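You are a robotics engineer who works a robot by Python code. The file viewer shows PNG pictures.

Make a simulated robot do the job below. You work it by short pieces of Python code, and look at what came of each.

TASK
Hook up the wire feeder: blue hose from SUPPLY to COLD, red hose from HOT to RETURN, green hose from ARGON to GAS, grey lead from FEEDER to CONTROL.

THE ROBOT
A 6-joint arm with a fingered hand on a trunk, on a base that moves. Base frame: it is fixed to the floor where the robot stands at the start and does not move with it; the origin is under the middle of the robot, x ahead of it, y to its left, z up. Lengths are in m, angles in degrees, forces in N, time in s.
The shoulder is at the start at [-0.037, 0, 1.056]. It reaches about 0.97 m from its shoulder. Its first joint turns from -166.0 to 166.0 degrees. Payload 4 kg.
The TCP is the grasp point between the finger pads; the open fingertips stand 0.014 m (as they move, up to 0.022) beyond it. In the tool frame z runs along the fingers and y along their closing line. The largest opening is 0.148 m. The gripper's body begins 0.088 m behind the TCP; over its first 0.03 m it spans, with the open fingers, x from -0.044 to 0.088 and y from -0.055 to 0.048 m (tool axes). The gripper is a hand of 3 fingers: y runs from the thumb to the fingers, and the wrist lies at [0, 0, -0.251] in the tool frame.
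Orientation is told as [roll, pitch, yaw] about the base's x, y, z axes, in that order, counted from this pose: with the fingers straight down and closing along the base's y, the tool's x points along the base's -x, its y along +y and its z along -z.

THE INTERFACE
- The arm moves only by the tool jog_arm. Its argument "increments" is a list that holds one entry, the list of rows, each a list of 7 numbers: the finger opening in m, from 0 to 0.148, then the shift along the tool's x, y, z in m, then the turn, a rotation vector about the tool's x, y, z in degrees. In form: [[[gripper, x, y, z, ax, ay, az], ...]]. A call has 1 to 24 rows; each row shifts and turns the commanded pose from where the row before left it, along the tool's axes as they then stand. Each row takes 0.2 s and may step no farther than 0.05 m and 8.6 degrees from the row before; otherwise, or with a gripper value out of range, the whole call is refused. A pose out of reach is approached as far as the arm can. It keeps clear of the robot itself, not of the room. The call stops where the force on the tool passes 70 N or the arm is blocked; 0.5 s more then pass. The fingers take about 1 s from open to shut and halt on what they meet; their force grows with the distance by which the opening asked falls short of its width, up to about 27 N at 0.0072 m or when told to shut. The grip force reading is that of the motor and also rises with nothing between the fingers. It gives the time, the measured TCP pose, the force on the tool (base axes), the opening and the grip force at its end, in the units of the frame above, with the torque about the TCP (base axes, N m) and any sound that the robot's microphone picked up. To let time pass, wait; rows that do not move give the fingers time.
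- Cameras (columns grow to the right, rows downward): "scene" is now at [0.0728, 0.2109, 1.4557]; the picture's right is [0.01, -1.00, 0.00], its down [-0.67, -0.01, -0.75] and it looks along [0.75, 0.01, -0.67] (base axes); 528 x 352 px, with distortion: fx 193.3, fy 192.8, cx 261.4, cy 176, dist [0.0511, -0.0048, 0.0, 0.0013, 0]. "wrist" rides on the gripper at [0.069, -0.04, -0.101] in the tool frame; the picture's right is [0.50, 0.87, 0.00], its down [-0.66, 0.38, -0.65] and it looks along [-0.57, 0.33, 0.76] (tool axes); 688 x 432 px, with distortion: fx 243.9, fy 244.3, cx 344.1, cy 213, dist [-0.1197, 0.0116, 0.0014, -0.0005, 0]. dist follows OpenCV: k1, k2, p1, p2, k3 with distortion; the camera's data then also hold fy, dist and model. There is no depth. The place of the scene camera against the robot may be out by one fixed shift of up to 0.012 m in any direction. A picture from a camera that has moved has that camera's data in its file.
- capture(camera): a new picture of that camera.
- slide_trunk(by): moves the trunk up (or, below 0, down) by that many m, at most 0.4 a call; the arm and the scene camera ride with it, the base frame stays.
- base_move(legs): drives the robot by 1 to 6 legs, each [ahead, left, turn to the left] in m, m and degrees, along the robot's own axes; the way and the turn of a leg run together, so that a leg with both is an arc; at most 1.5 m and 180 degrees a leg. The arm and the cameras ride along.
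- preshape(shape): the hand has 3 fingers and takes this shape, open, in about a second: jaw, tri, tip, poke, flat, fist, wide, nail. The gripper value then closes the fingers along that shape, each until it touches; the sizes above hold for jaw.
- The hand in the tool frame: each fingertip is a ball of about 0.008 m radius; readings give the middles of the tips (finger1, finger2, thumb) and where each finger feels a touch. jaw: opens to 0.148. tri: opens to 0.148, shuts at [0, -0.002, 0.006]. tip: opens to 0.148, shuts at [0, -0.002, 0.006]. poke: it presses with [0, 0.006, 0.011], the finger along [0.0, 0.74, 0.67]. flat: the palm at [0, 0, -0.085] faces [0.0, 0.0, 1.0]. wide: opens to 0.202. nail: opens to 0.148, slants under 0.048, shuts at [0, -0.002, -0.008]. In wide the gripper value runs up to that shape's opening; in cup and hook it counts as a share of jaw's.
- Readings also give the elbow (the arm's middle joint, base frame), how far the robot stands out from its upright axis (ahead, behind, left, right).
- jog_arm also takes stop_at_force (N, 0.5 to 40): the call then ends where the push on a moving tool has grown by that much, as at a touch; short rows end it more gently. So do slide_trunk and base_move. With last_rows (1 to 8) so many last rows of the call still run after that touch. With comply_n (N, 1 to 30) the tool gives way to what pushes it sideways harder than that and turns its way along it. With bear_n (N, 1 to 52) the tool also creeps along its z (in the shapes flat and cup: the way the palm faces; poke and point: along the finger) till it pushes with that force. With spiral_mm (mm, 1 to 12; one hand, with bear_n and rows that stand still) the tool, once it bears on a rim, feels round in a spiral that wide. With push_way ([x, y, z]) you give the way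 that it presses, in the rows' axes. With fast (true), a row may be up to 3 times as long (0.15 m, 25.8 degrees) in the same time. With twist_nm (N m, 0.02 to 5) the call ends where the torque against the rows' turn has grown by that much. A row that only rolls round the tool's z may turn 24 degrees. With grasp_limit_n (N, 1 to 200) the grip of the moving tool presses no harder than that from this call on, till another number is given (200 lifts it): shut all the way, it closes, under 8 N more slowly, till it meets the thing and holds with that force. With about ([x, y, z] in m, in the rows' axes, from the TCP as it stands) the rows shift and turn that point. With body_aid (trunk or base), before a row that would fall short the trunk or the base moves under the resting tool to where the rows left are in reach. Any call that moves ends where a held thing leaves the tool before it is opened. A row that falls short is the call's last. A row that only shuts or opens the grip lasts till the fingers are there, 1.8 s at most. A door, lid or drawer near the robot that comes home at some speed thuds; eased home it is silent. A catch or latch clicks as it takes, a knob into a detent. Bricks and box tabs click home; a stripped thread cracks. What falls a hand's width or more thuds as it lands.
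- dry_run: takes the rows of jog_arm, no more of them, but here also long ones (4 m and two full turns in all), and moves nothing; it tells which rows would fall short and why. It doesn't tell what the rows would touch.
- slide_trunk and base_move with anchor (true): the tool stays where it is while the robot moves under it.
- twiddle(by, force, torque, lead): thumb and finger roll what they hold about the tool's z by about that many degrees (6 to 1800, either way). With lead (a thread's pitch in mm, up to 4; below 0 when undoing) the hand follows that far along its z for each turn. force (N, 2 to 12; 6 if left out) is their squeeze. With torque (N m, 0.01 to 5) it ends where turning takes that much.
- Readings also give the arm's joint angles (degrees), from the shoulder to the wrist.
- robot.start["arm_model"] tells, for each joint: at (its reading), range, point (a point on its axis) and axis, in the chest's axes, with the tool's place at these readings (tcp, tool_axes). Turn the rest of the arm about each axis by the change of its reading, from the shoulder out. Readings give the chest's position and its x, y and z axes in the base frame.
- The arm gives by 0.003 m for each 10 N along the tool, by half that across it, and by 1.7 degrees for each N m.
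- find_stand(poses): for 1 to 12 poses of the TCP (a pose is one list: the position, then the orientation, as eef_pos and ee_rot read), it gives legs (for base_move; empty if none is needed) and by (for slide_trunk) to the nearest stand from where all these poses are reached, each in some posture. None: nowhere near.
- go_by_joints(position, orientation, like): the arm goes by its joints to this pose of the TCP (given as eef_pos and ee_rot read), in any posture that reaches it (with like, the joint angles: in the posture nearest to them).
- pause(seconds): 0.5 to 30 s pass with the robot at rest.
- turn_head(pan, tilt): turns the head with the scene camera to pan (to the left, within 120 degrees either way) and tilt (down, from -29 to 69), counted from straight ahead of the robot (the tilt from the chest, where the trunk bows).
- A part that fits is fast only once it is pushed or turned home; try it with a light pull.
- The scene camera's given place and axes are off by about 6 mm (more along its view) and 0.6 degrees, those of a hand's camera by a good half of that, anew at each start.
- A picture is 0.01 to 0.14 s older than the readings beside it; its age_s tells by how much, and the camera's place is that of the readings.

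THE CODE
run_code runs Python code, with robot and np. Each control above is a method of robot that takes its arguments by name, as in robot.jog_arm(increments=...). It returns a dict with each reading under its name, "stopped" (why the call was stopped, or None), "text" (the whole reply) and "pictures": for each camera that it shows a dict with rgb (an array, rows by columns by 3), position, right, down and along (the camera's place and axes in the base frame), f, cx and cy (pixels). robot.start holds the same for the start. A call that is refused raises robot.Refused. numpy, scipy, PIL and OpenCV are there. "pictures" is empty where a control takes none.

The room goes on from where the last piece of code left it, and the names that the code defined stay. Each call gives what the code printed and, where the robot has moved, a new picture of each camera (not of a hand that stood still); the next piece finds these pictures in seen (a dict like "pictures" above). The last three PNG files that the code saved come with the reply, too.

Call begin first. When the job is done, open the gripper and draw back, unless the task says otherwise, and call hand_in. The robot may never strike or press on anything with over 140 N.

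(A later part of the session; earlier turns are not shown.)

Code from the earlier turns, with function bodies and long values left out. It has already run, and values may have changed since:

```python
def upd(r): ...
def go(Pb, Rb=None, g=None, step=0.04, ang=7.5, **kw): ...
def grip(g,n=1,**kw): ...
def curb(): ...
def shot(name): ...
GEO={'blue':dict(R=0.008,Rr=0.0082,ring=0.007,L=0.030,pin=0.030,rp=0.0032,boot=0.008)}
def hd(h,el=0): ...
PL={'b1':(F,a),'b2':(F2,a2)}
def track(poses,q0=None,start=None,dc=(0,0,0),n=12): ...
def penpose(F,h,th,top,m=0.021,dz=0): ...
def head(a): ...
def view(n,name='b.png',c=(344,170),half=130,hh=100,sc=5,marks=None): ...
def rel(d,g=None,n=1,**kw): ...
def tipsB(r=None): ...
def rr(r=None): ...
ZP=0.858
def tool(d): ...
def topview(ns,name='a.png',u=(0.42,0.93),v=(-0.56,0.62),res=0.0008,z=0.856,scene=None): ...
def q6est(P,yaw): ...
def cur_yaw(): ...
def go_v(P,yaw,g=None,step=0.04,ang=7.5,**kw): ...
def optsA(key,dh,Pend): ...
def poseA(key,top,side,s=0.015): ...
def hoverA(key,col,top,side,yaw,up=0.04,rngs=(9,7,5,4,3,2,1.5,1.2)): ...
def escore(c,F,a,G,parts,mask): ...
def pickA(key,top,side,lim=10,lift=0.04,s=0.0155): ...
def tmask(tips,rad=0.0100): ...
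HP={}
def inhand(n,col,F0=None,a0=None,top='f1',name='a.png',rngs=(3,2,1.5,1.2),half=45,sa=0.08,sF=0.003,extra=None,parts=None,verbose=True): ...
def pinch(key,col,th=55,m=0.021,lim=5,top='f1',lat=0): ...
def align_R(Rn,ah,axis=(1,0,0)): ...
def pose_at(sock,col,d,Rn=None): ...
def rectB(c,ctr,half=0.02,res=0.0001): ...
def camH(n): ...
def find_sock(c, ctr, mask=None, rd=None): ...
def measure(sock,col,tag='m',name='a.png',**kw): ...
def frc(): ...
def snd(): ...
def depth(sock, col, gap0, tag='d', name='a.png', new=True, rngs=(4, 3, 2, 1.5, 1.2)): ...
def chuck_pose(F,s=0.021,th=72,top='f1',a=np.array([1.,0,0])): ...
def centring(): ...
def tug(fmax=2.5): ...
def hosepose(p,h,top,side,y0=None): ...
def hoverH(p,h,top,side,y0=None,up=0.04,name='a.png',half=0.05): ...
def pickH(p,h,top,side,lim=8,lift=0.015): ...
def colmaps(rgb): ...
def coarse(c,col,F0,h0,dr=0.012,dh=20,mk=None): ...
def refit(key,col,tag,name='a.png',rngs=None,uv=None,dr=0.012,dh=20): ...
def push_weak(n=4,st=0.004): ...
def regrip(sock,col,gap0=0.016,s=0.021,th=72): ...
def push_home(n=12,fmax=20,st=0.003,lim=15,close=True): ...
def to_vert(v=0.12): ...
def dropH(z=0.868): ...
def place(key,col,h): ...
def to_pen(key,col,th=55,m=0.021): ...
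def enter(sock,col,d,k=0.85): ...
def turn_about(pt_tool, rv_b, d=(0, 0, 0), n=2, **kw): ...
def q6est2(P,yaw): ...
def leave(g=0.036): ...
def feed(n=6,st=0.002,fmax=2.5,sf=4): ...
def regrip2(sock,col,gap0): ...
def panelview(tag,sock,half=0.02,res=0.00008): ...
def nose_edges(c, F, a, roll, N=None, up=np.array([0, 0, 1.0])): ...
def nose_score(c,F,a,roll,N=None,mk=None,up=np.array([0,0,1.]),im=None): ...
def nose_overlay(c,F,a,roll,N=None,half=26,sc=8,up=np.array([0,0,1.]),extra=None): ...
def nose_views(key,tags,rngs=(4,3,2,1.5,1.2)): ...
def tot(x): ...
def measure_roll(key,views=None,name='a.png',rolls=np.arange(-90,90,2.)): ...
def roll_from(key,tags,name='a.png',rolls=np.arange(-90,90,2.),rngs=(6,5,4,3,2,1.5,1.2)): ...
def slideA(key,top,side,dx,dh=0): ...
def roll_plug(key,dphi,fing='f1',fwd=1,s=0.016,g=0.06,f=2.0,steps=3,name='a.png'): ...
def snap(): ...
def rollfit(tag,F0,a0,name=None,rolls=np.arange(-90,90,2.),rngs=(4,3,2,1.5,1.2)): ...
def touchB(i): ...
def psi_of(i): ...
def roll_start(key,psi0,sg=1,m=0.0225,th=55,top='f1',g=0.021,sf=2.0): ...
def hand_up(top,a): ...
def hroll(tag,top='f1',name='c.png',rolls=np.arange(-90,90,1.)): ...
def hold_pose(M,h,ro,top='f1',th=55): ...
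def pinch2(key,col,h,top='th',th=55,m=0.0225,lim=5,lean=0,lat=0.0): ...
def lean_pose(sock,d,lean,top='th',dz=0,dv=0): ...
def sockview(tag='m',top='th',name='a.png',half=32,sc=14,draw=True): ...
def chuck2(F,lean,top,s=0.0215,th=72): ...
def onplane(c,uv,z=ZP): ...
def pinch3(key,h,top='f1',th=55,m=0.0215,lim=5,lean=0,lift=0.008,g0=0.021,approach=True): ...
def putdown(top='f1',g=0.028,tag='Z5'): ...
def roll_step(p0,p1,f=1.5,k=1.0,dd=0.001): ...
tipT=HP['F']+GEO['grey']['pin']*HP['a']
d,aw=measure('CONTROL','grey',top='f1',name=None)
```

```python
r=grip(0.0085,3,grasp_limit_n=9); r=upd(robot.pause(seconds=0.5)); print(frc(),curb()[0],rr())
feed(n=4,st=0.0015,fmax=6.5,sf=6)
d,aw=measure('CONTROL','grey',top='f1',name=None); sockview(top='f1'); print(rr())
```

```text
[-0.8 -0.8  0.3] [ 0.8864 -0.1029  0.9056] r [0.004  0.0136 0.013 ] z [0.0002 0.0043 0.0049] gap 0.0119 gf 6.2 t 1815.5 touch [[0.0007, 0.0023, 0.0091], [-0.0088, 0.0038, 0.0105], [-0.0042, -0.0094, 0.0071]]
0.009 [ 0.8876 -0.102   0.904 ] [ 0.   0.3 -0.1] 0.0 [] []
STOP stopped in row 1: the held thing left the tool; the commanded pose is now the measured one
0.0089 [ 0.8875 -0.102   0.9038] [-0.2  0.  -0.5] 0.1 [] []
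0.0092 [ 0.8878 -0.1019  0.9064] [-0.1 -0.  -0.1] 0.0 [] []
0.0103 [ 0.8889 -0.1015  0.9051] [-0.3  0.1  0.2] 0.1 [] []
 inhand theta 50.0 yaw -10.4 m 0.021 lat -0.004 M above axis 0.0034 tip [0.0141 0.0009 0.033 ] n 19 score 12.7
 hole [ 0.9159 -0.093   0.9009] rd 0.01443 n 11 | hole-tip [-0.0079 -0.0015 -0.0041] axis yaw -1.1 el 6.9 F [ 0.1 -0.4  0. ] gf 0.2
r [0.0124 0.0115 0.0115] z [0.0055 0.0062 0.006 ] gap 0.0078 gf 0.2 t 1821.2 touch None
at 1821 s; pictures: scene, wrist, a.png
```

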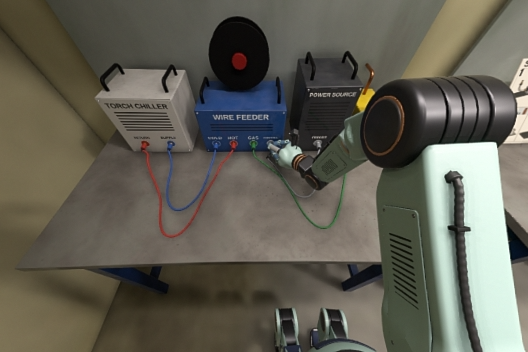

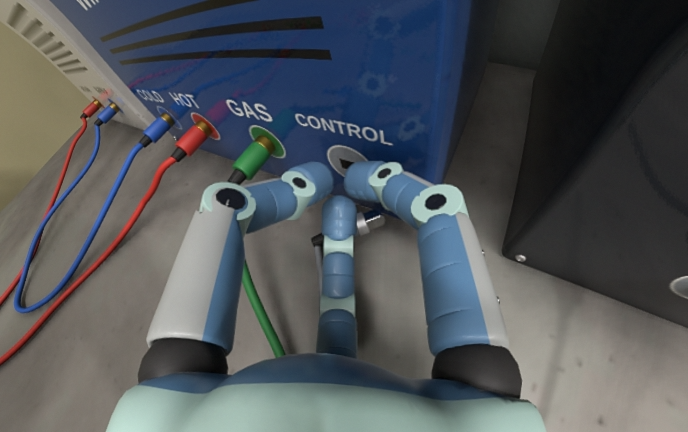

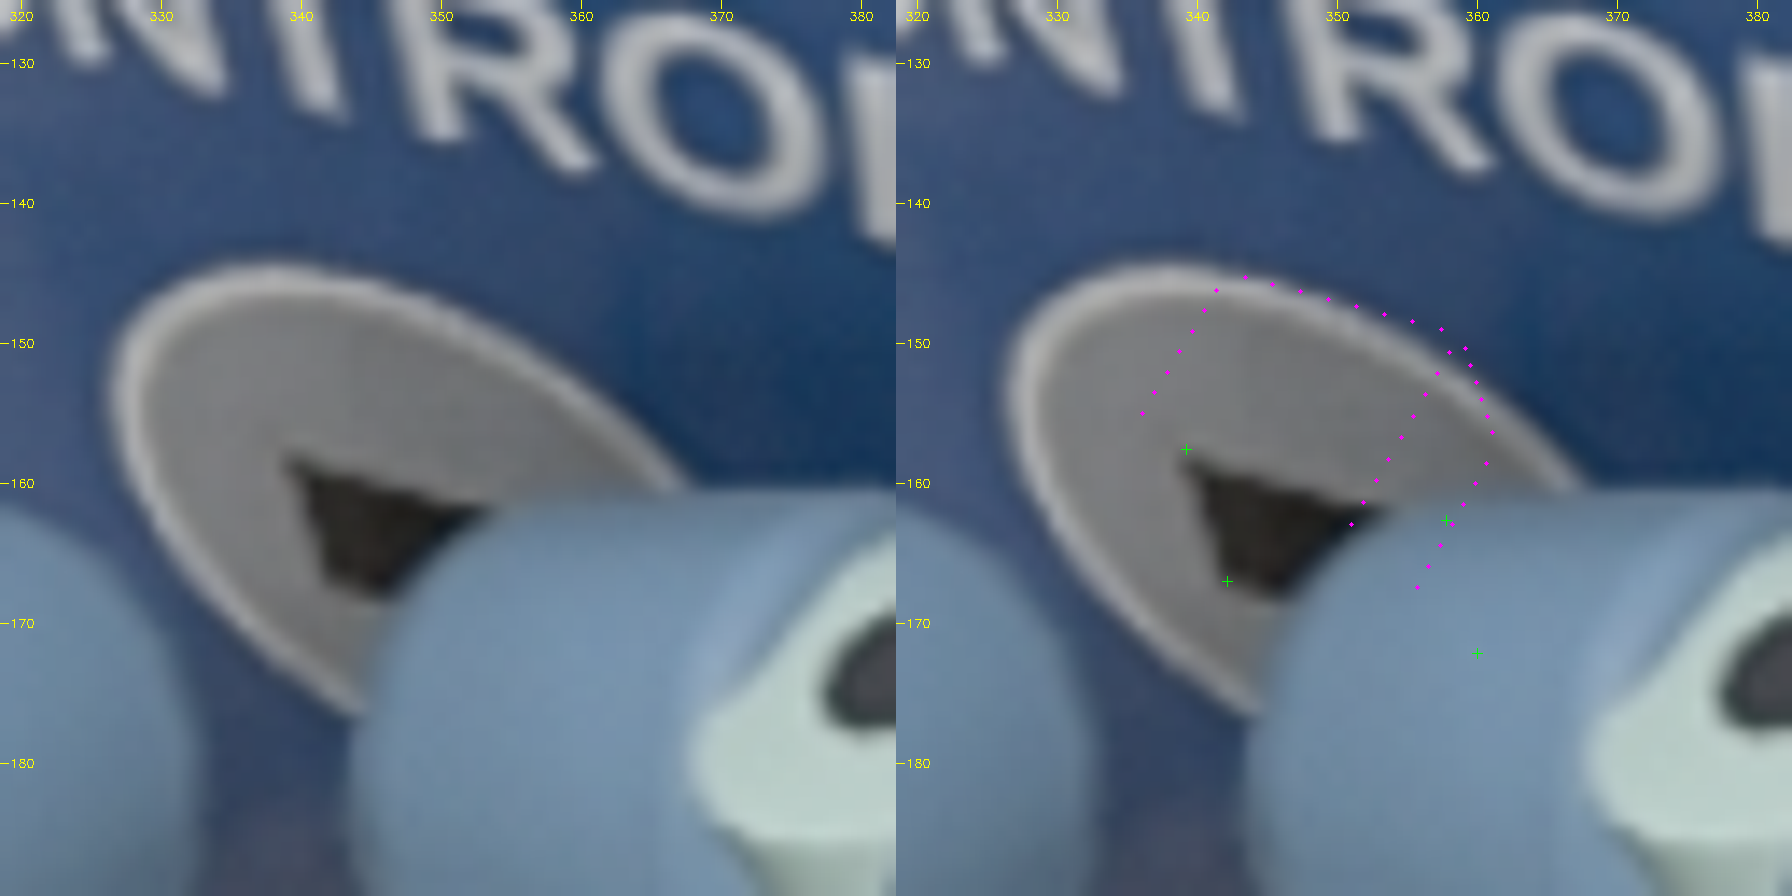

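```python
r=rel([-0.02,0,0.015],n=3,g=0.03,stop_at_force=4)
P,R=hold_pose([0.845,-0.105,0.925],0,30); r=go(P,R,step=0.01,ang=5,stop_at_force=5)
P,R=hold_pose([0.835,-0.10,0.915],0,0); r=go(P,R,step=0.01,ang=5,g=0.05,stop_at_force=5)
shot('Z0'); view('Z0','b.png'); topview(['Z0'],'a.png',u=(0.72,0.93),v=(-0.30,0.05),res=0.0003,z=0.857)
```

```text
at 1827 s; pictures: scene, wrist, b.png, a.png
```

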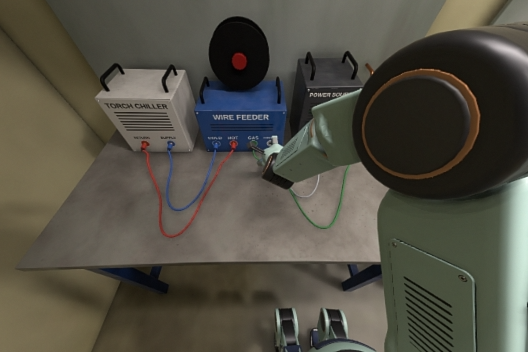

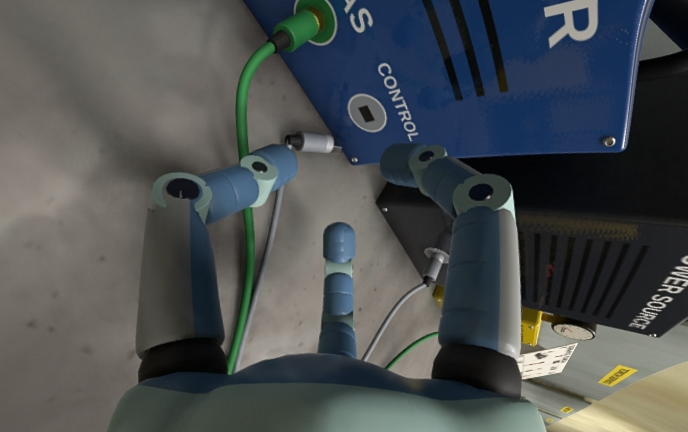

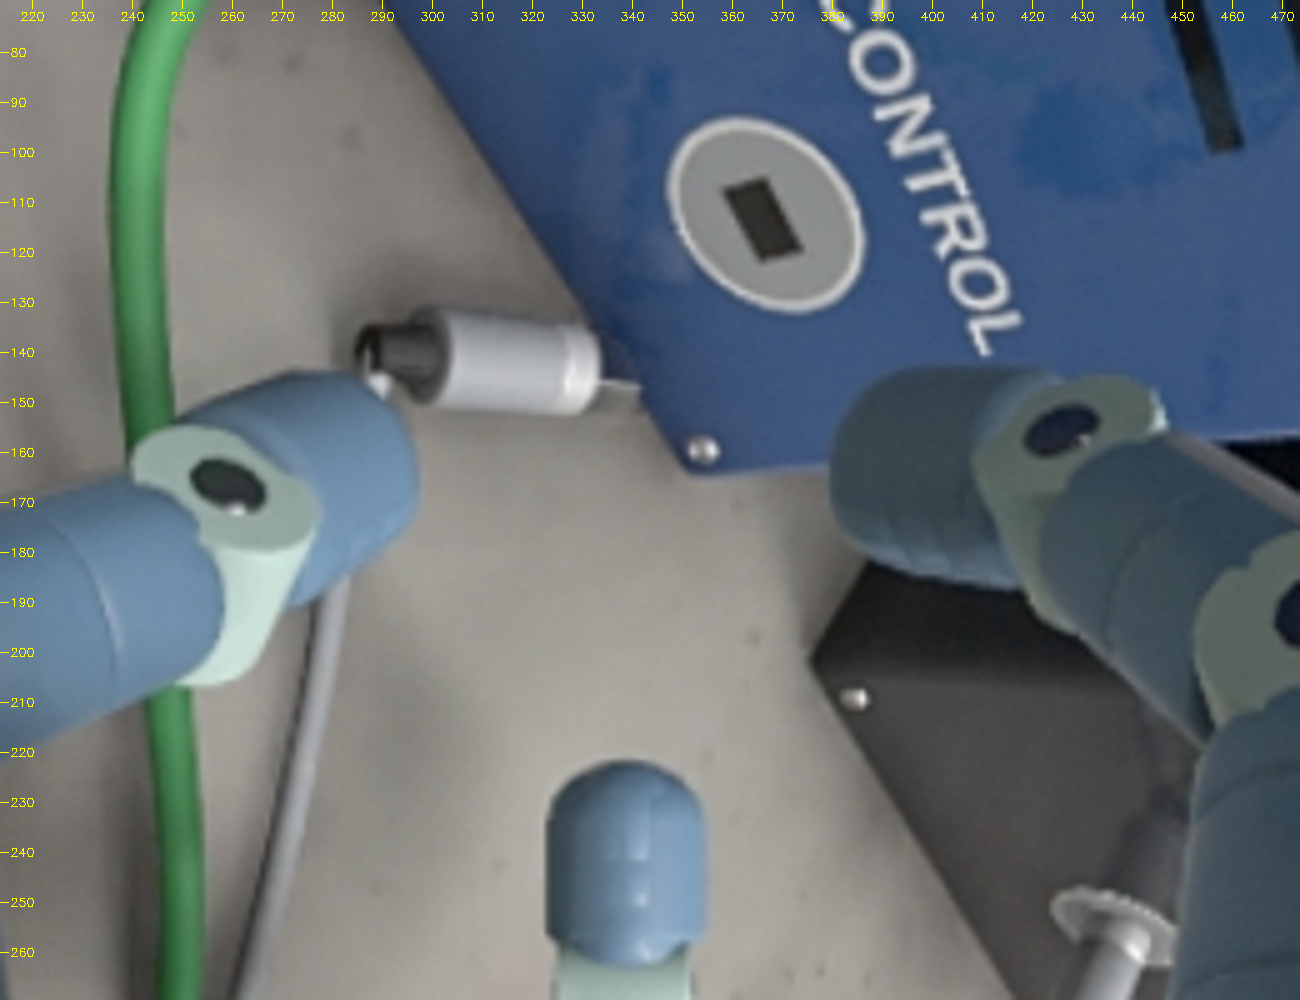

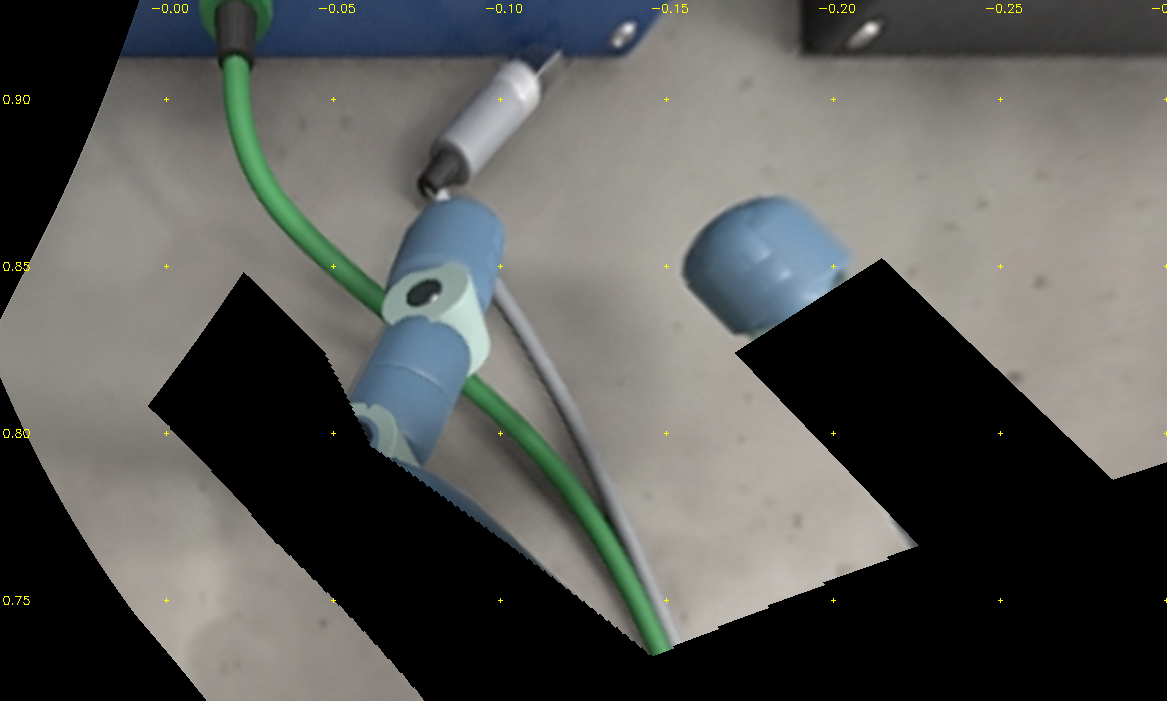

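```python
refit('y2','grey','Z0',uv=((331,143),(299,140)),rngs=(5,4,3,2,1.5,1.2)); F,a,ro,o=rollfit('Z0',*PL['y2'],name='b.png')
C=F-0.021*a; P,R=hold_pose(C+[0,0,0.03],-4,0); print(C,P); track([(P,R)])
```

```text
y2 F [ 0.9026 -0.1043  0.8577] head -42.0 score 25.2
Z0 F [ 0.9027 -0.1043  0.8576] h -42.0 roll -34.0 11.8
[ 0.8871 -0.0903  0.8577] [ 0.8869 -0.0903  0.8978]
q [-22.  32. 107.  49. -31.  27.] margin [142.  86.  30. 115.  84. 139.] min|q5| 31 err 0.0 elbow [ 0.49 -0.17  1.31] wrist [ 0.68 -0.08  1.04]
at 1827 s; pictures: a.png, b.png
```

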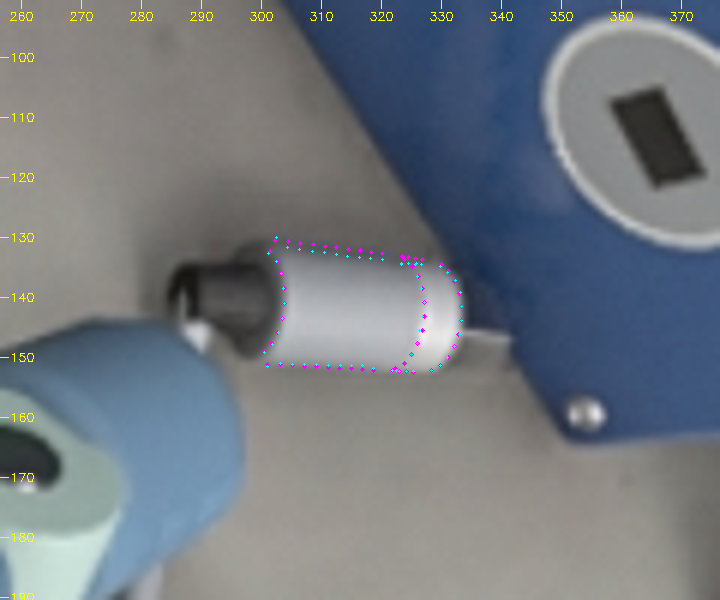

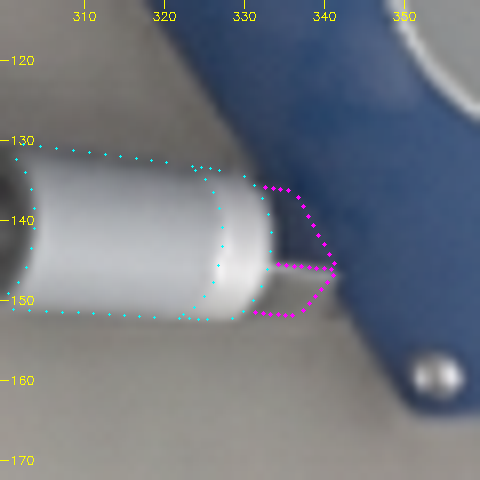

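```python
C=F-0.018*a; C[2]=ZP
P,R=hold_pose(C+[-0.004,0,0.034],-6,0); r=go(P+[-0.015,0,0.005],R,g=0.006,step=0.01,stop_at_force=3); r=go(P,R,step=0.006,stop_at_force=3); r=upd(robot.pause(seconds=0.6))
T=tipsB(); print(T); off=T[1:].mean(0)-C
r=rel([-off[0],-off[1],0.021-off[2]],n=4,stop_at_force=2.5); print(tipsB(),r['stopped'])
r=rel([0,0,-0.010],n=8,stop_at_force=2.5); print(tipsB(),rr(),frc()); shot('Z1'); view('Z1','a.png')
r=rel([-0.015,0.003,0],n=8,bear_n=2.5,push_way=tool([0,0,-1])); print(tipsB(),rr(),frc()); shot('Z2'); view('Z2','b.png')
```

```text
[[ 0.8948 -0.0925  0.9065]
 [ 0.8849 -0.1005  0.8937]
 [ 0.888  -0.0824  0.8929]]
[[ 0.8988 -0.0943  0.8932]
 [ 0.8889 -0.1023  0.8804]
 [ 0.892  -0.0842  0.8796]] None
STOP stopped in row 8: the force on the tool changed by as much as was asked; the commanded pose now lies on the row's line, as far along as the tool got
[[ 0.8991 -0.0923  0.8857]
 [ 0.8906 -0.1002  0.8742]
 [ 0.8914 -0.0816  0.8726]] r [0.0102 0.0096 0.0112] z [0.0049 0.0051 0.0052] gap 0.0071 gf 0.0 t 1834.2 touch [None, [-0.0082, 0.0011, 0.0154], None] [0.7 0.1 2.9]
[[ 0.8841 -0.0917  0.885 ]
 [ 0.8749 -0.1001  0.872 ]
 [ 0.8767 -0.0815  0.8713]] r [0.0102 0.0108 0.011 ] z [0.0049 0.0054 0.0058] gap 0.0066 gf 0.0 t 1836.9 touch [None, None, [-0.0065, -0.0125, 0.009]] [ 0.4 -0.4  1.6]
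at 1838 s; pictures: scene, wrist, a.png, b.png
```

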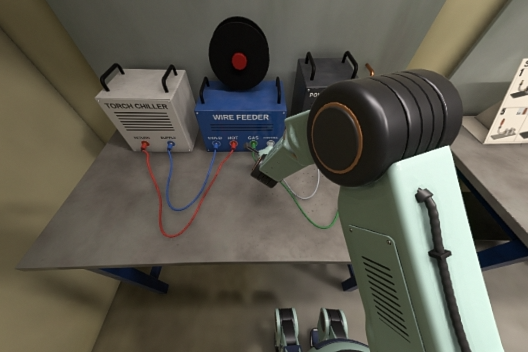

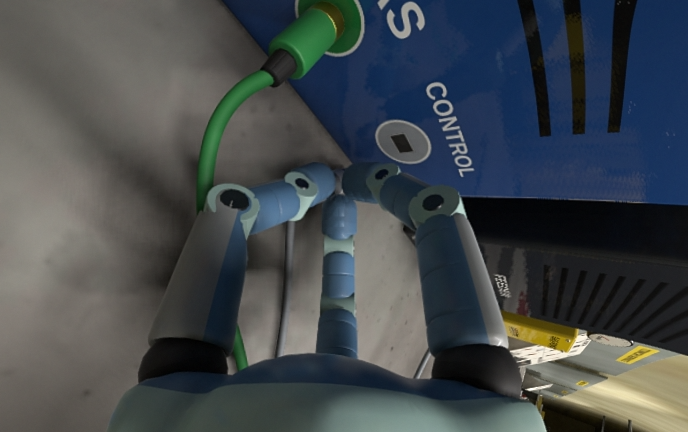

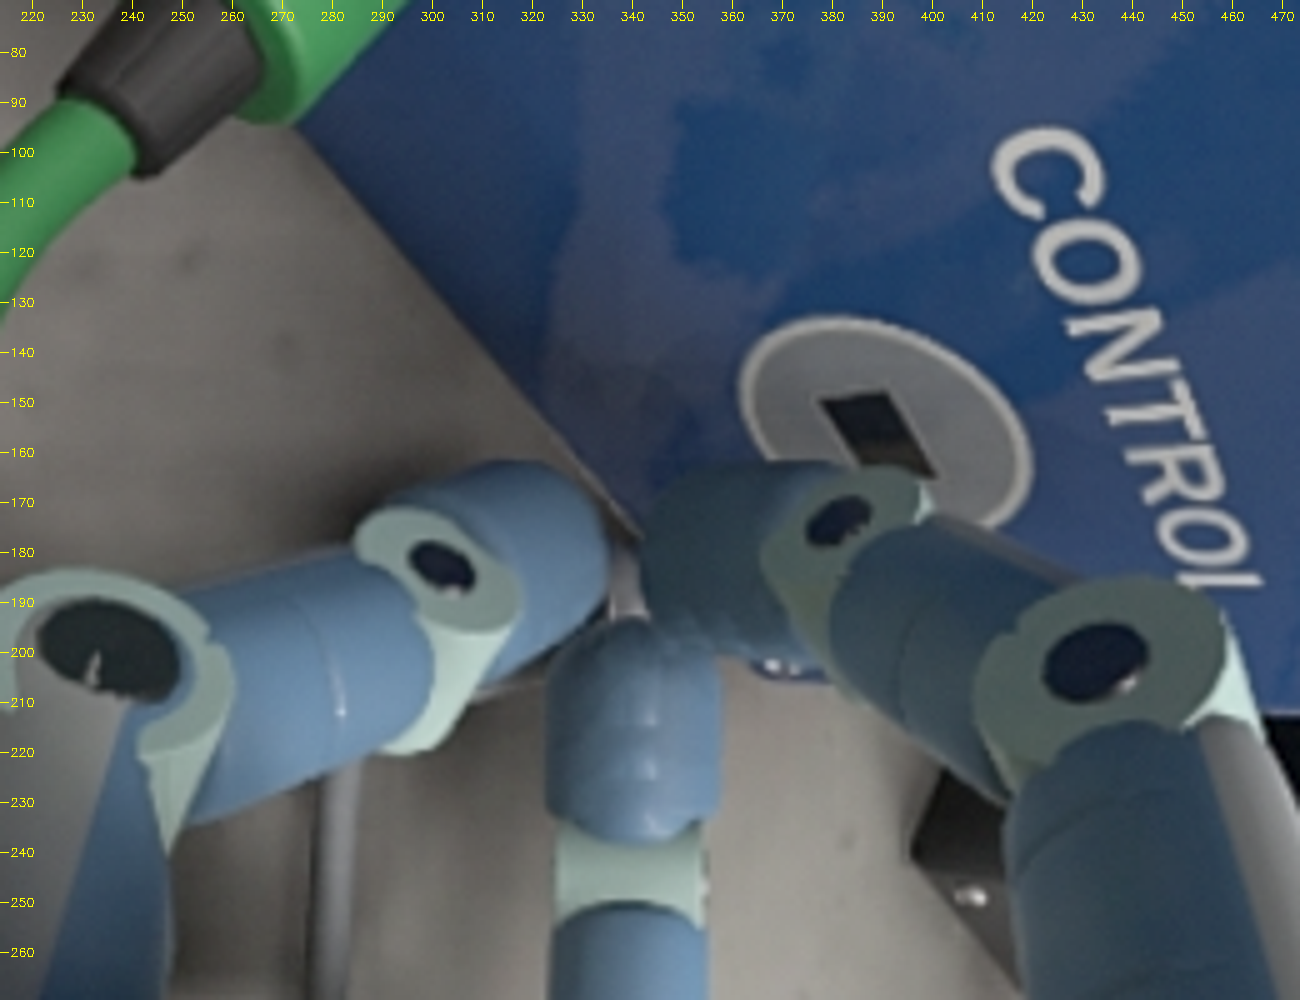

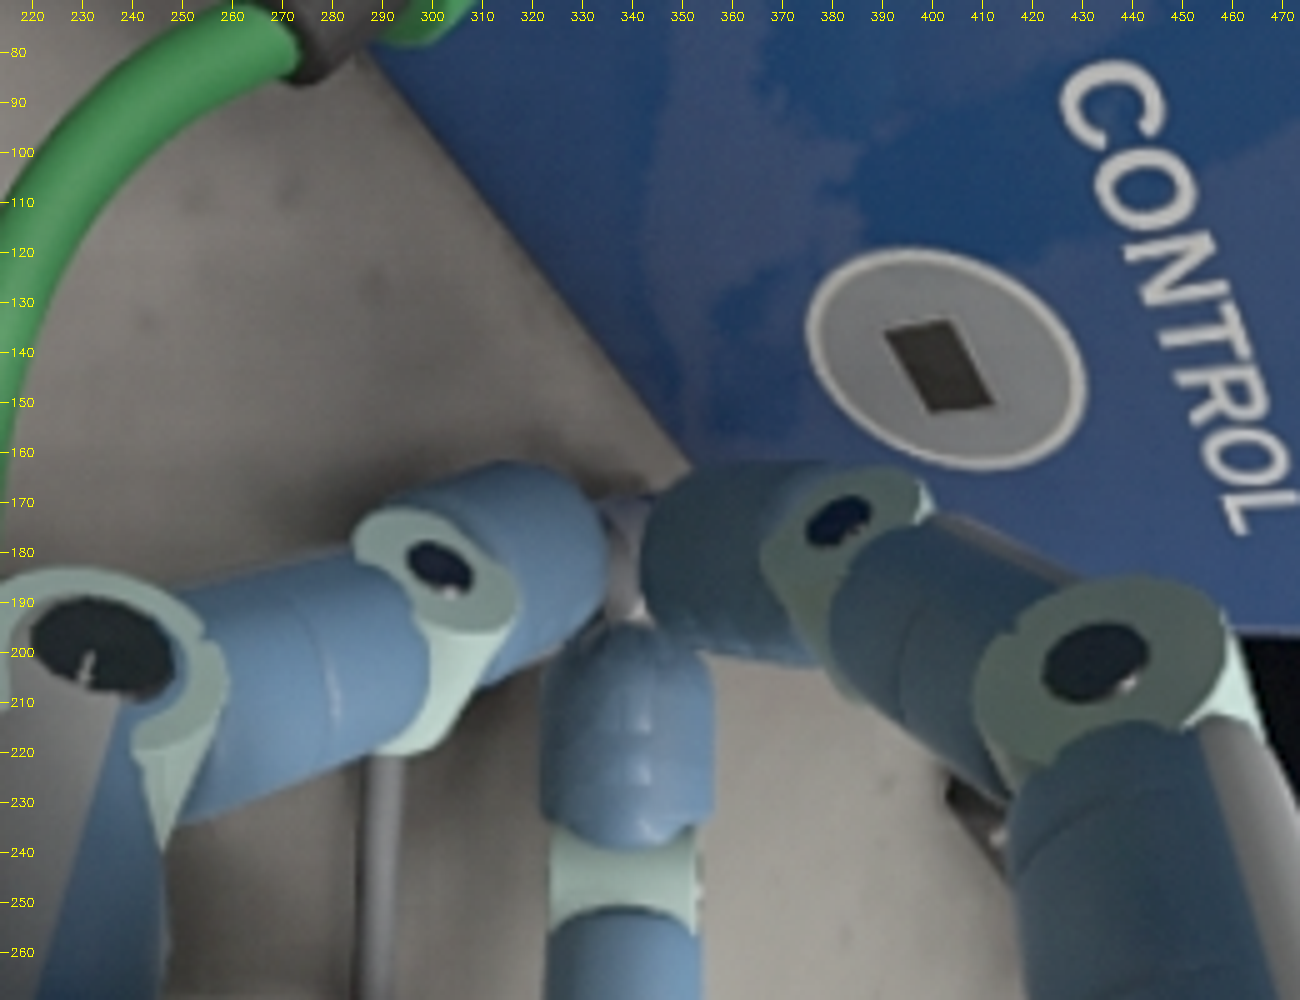

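```python
for k in range(2):
    r=rel([-0.015,-0.016,0],n=14,bear_n=2.5,push_way=tool([0,0,-1])); print(tipsB()[1:].mean(0),rr(),frc())
M=tipsB()[1:].mean(0)
r=rel([0,0,0.004],n=3); r=rel([-0.008,0,0.012],n=3); r=rel([-0.025,0,0.0],n=3,g=0.03); shot('Z0'); view('Z0','b.png')
topview(['Z0'],'a.png',u=(0.72,0.93),v=(-0.30,0.05),res=0.0003,z=0.857)
```

```text
[ 0.8599 -0.1052  0.872 ] r [0.0102 0.0108 0.011 ] z [0.0049 0.0054 0.0058] gap 0.0047 gf 0.0 t 1840.8 touch [None, None, [-0.0069, -0.0122, 0.0096]] [-0.7  0.7  2.8]
[ 0.8443 -0.1207  0.8729] r [0.0102 0.0108 0.011 ] z [0.0049 0.0054 0.0058] gap 0.0058 gf 0.1 t 1844.1 touch [None, None, [-0.0058, -0.0129, 0.0101]] [0.4 1.6 1.7]
at 1847 s; pictures: scene, wrist, b.png, a.png
```

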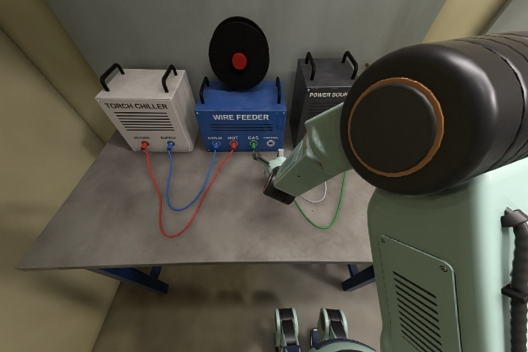

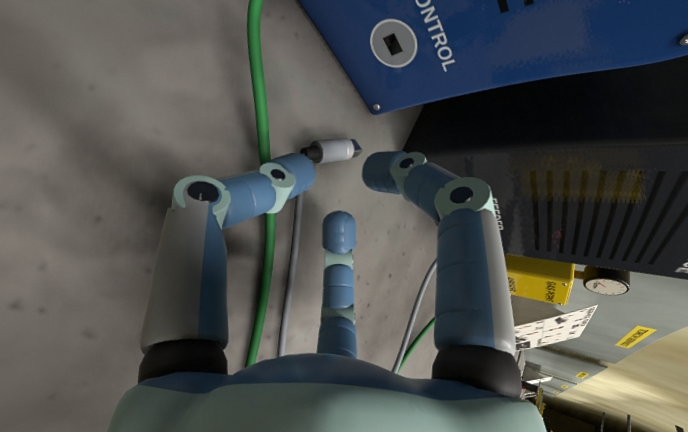

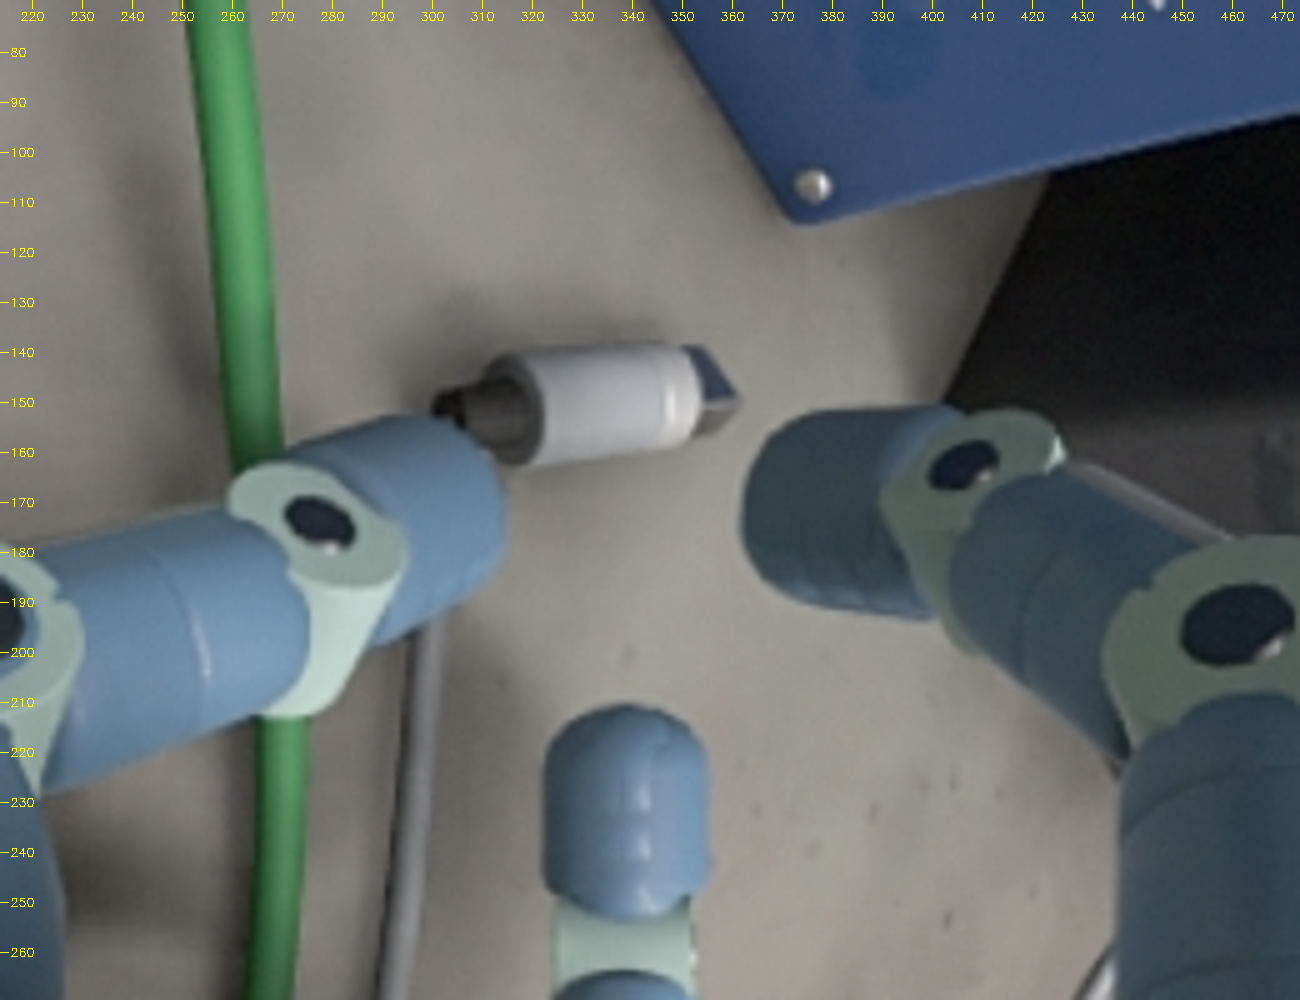

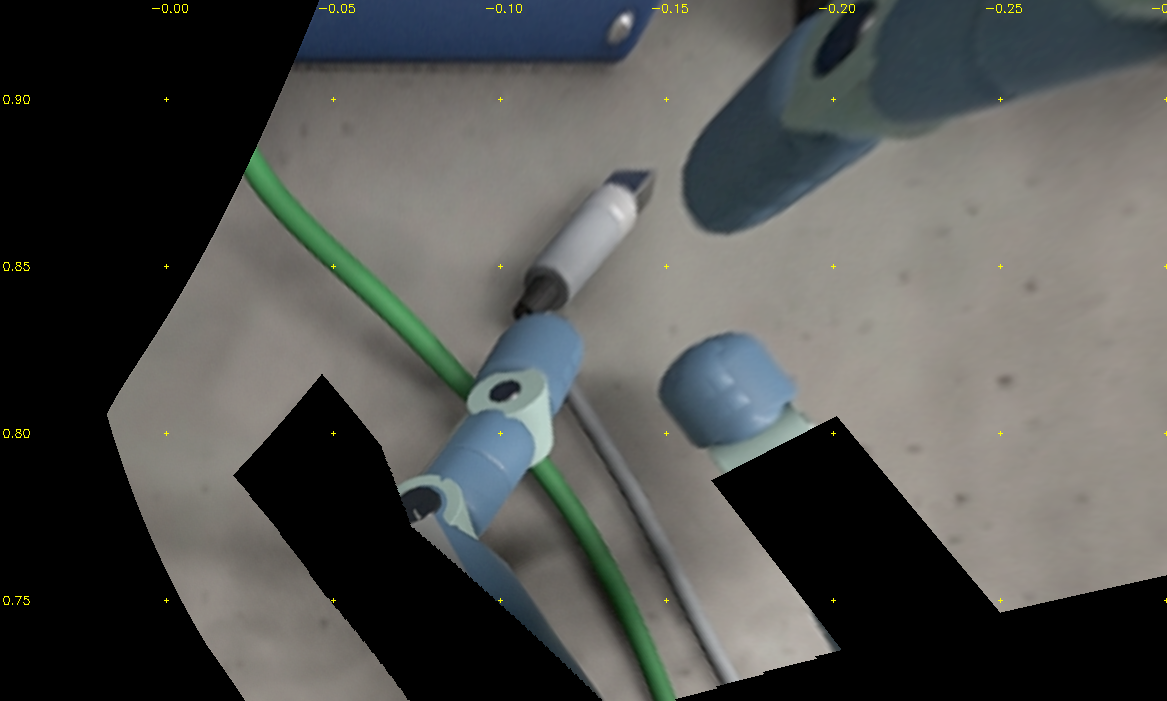

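```python
refit('y2','grey','Z0',uv=((351,149),(314,152)),rngs=(5,4,3,2,1.5,1.2)); F,a,ro,o=rollfit('Z0',*PL['y2'],name='c.png')
C=F-0.017*a; C[2]=ZP
P,R=hold_pose(C+[0,0,0.03],-14,0); track([(P,R)]); r=go(P,R,g=0.006,step=0.008,stop_at_force=3); r=upd(robot.pause(seconds=0.6))
T=tipsB(); off=T[1:].mean(0)-C
r=rel([-off[0],-off[1],0.021-off[2]],n=4,stop_at_force=2.5)
r=rel([0,0,-0.010],n=8,stop_at_force=2.5); print(tipsB(),rr(),frc())
for k in range(2):
    r=rel([-0.009,-0.014,0],n=12,bear_n=2.5,push_way=tool([0,0,-1])); print(tipsB()[1:].mean(0),rr(),frc())
M=tipsB()[1:].mean(0)
r=rel([0,0,0.004],n=3); r=rel([-0.008,0,0.012],n=3); r=rel([-0.025,0.005,0.0],n=3,g=0.03); shot('Z0'); view('Z0','b.png')
topview(['Z0'],'a.png',u=(0.72,0.93),v=(-0.30,0.05),res=0.0003,z=0.857)
```

```text
y2 F [ 0.8655 -0.132   0.8578] head -40.0 score 22.6
Z0 F [ 0.8655 -0.1319  0.8578] h -40.0 roll -38.0 15.9
q [-24.  29. 112.  60. -38.  26.] margin [140.  89.  25. 104.  77. 134.] min|q5| 38 err 0.0 elbow [ 0.47 -0.17  1.32] wrist [ 0.65 -0.07  1.04]
STOP stopped in row 8: the force on the tool changed by as much as was asked; the commanded pose now lies on the row's line, as far along as the tool got
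[[ 0.8605 -0.1235  0.8846]
 [ 0.8492 -0.1306  0.8722]
 [ 0.8535 -0.1131  0.8715]] r [0.0114 0.0101 0.01  ] z [0.0062 0.0057 0.0061] gap 0.0062 gf 0.1 t 1853.7 touch [None, [-0.009, 0.0014, 0.0148], None] [1.  0.3 2.4]
[ 0.8413 -0.1336  0.8708] r [0.0114 0.0121 0.0116] z [0.0062 0.0059 0.0064] gap 0.0063 gf 0.0 t 1856.6 touch [None, None, [-0.0064, -0.0128, 0.0087]] [-0.1  0.4  2.3]
[ 0.8314 -0.1495  0.8723] r [0.0114 0.0121 0.0116] z [0.0062 0.0059 0.0064] gap 0.0072 gf 0.0 t 1859.4 touch [None, None, [-0.0057, -0.0126, 0.0085]] [ 1.  -0.2  1.1]
at 1863 s; pictures: scene, wrist, c.png, b.png, a.png
```

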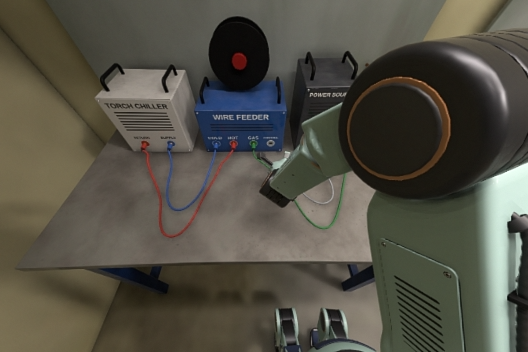

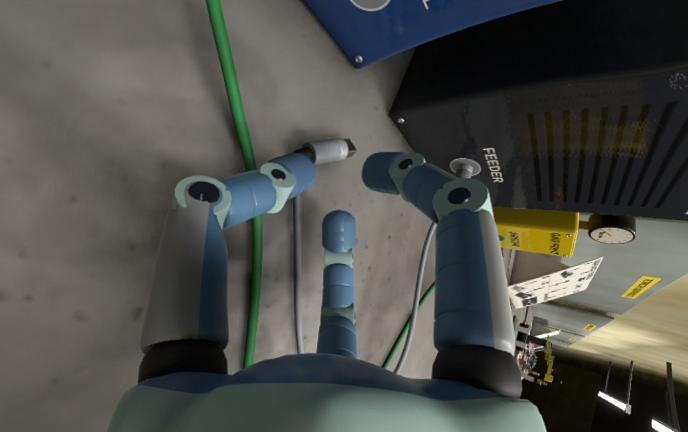

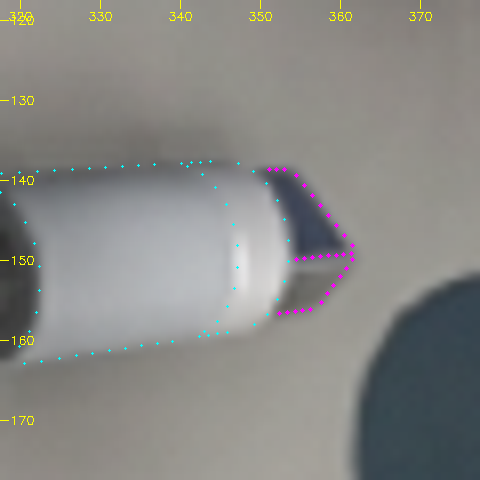

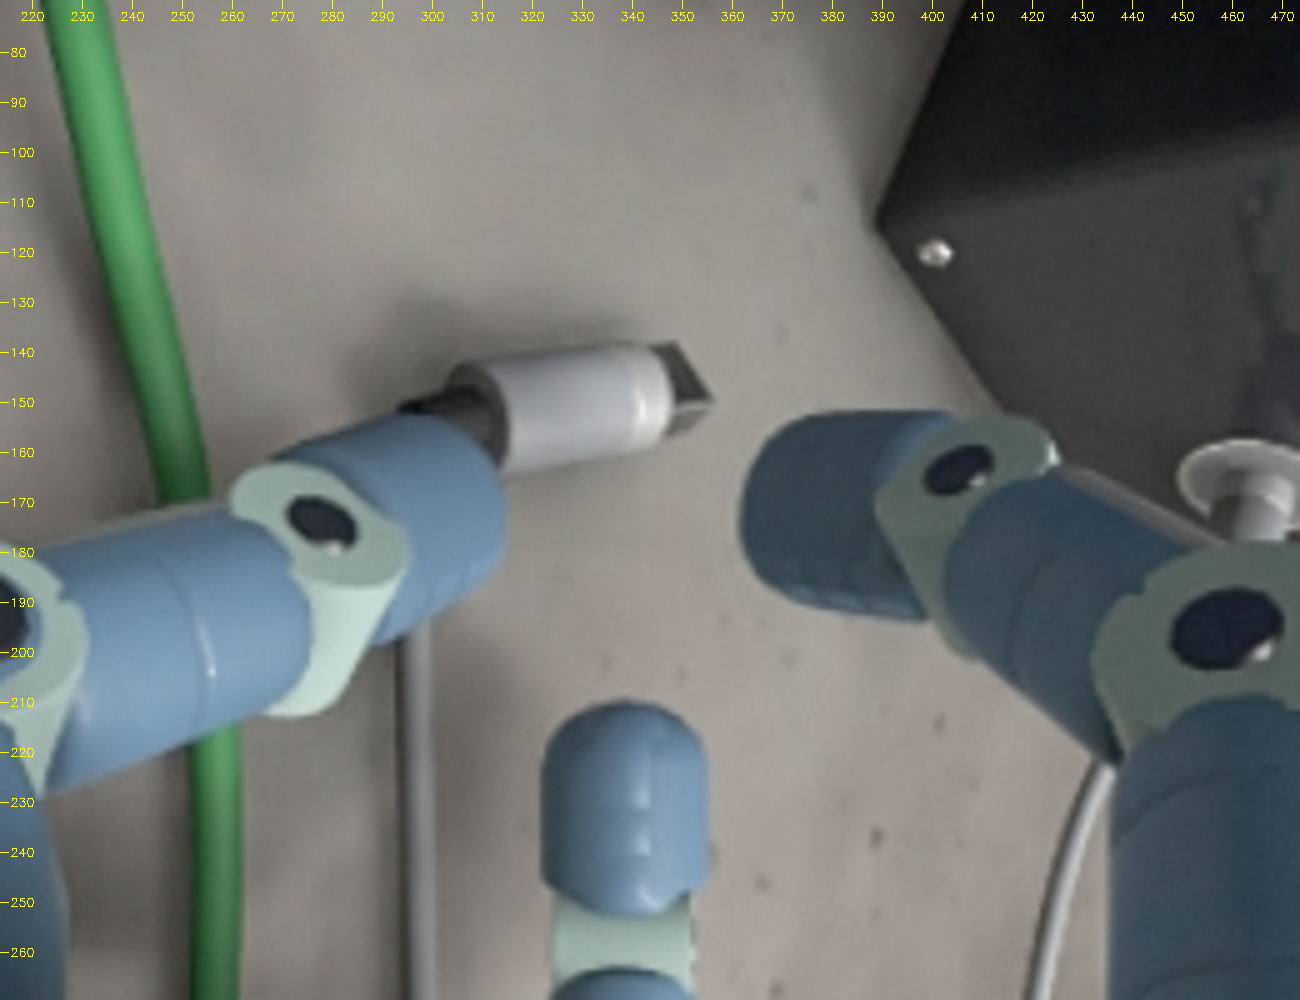

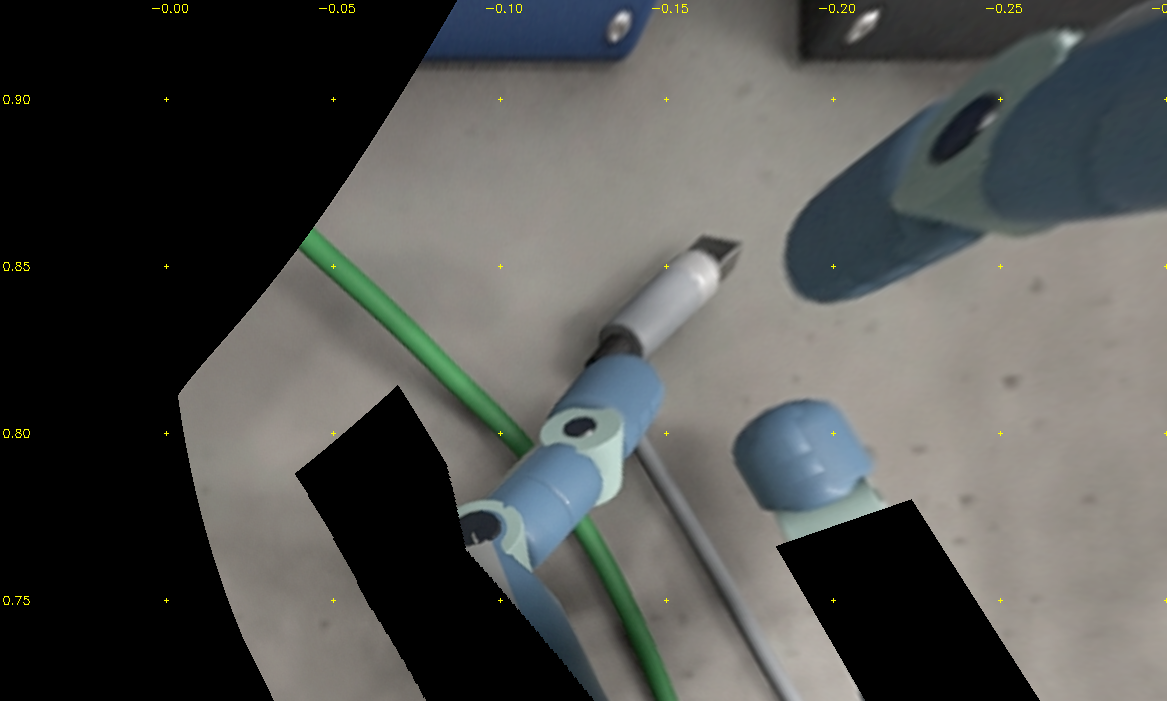

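```python
refit('y2','grey','Z0',uv=((345,149),(307,153)),rngs=(5,4,3,2,1.5,1.2)); F,a,ro,o=rollfit('Z0',*PL['y2'])
P,R=penpose([F[0],F[1],ZP],head(a),55,'f1',0.022); track([(P+[0,0,0.036]-0.032*a,R),(P,R)])
r=rel([0,0,0.01],n=1)
r=go(P+[0,0,0.036]-0.032*hd(head(a)),R,step=0.01,ang=5,stop_at_force=4)
shot('Z6'); refit('y2','grey','Z6',rngs=(6,5,4,3,2,1.5,1.2)); F,a,ro,o=rollfit('Z6',*PL['y2'],name='b.png')
```

```text
y2 F [ 0.8462 -0.1566  0.8579] head -46.4 score 21.2
Z0 F [ 0.8461 -0.1565  0.858 ] h -46.4 roll -36.0 18.3
q [-34.  35.  99. 102. -61.  16.] margin [130.  83.  25.  62.  54. 140.] min|q5| 43 err 0.0 elbow [ 0.48 -0.12  1.3 ] wrist [0.67 0.03 1.05]
q [-30.  40.  97.  98. -58.  18.] margin [130.  78.  48.  63.  54. 154.] min|q5| 58 err 0.0 elbow [ 0.5  -0.12  1.27] wrist [0.69 0.01 1.01]
y2 F [ 0.846  -0.156   0.8581] head -47.5 score 17.4
Z6 F [ 0.846 -0.156  0.858] h -47.6 roll -40.0 16.5
at 1866 s; pictures: scene, wrist, a.png, b.png
```

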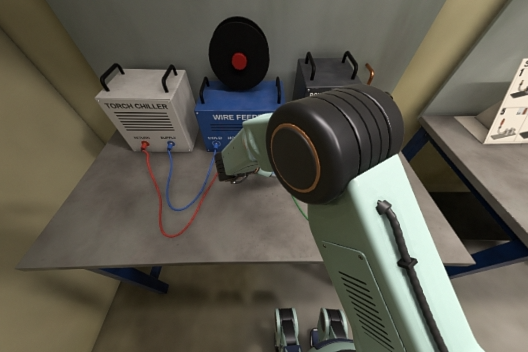

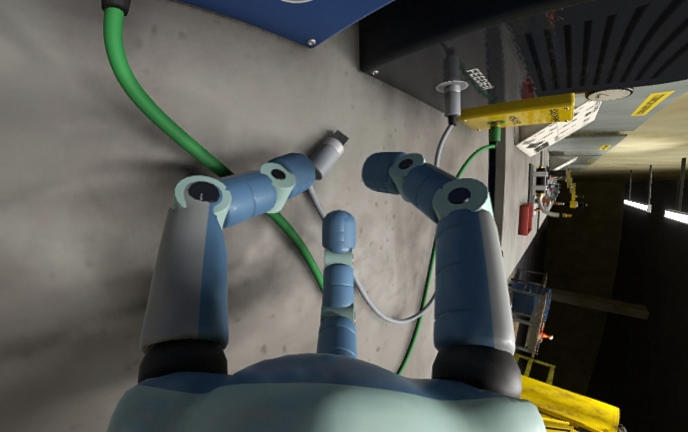

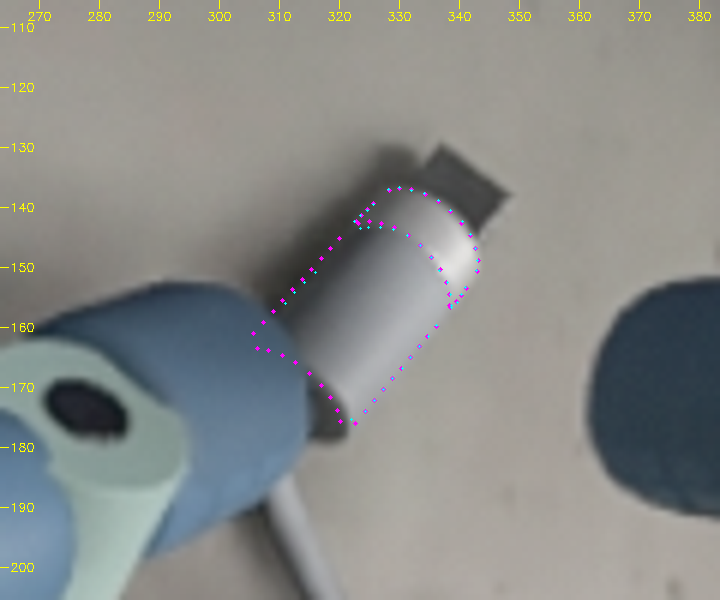

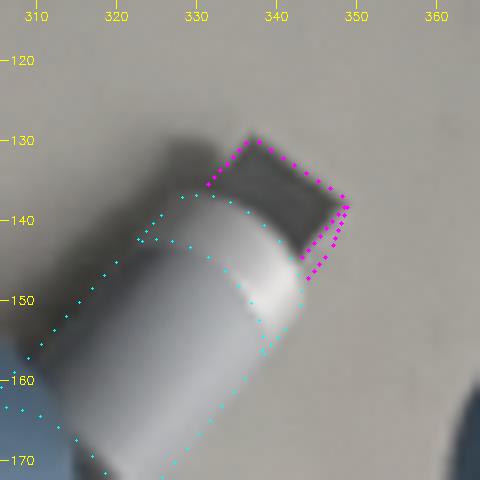

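```python
PL['y2']=(F,a); print(pinch2('y2','grey',head(a)+2,top='f1',m=0.0225))
```

```text
side mid off [-0.0002  0.0002  0.0249] [-30.4  36.7  97.1  99.3 -58.3  14.8]
STOP stopped in row 8: the force on the tool changed by as much as was asked; the commanded pose now lies on the row's line, as far along as the tool got
[[ 0.8431 -0.1503  0.8833]
 [ 0.8196 -0.1496  0.8615]
 [ 0.8412 -0.1285  0.8605]]
r [0.0191 0.0176 0.0175] z [0.0063 0.005  0.0055] gap 0.0205 gf 0.0 t 1871.1 touch None
r [0.0097 0.0146 0.0149] z [0.0028 0.0049 0.0051] gap 0.0170 gf 5.2 t 1874.9 touch [None, [-0.0089, 0.0039, 0.0045], [-0.0031, -0.0131, 0.0094]]
 inhand theta 54.9 yaw -0.7 m 0.0238 lat -0.0005 M above axis 0.0029 tip [0.0105 0.0059 0.0358] n 28 score 24.0
 in-hand roll -39.0 score 16.5 lean 0.3 world roll -38.7
r [0.0097 0.0146 0.0149] z [0.0028 0.0049 0.0051] gap 0.0171 gf 5.5 t 1878.5 touch [None, [-0.0088, 0.004, 0.0065], [-0.0031, -0.0103, 0.0052]]
 inhand theta 54.8 yaw -0.5 m 0.0241 lat 0.0 M above axis 0.004 tip [0.0096 0.0061 0.0366] n 26 score 20.9
 in-hand roll -48.0 score 18.1 lean 0.0 world roll -48.0
True
at 1878 s; pictures: scene, wrist, b.png, a.png, c.png
```

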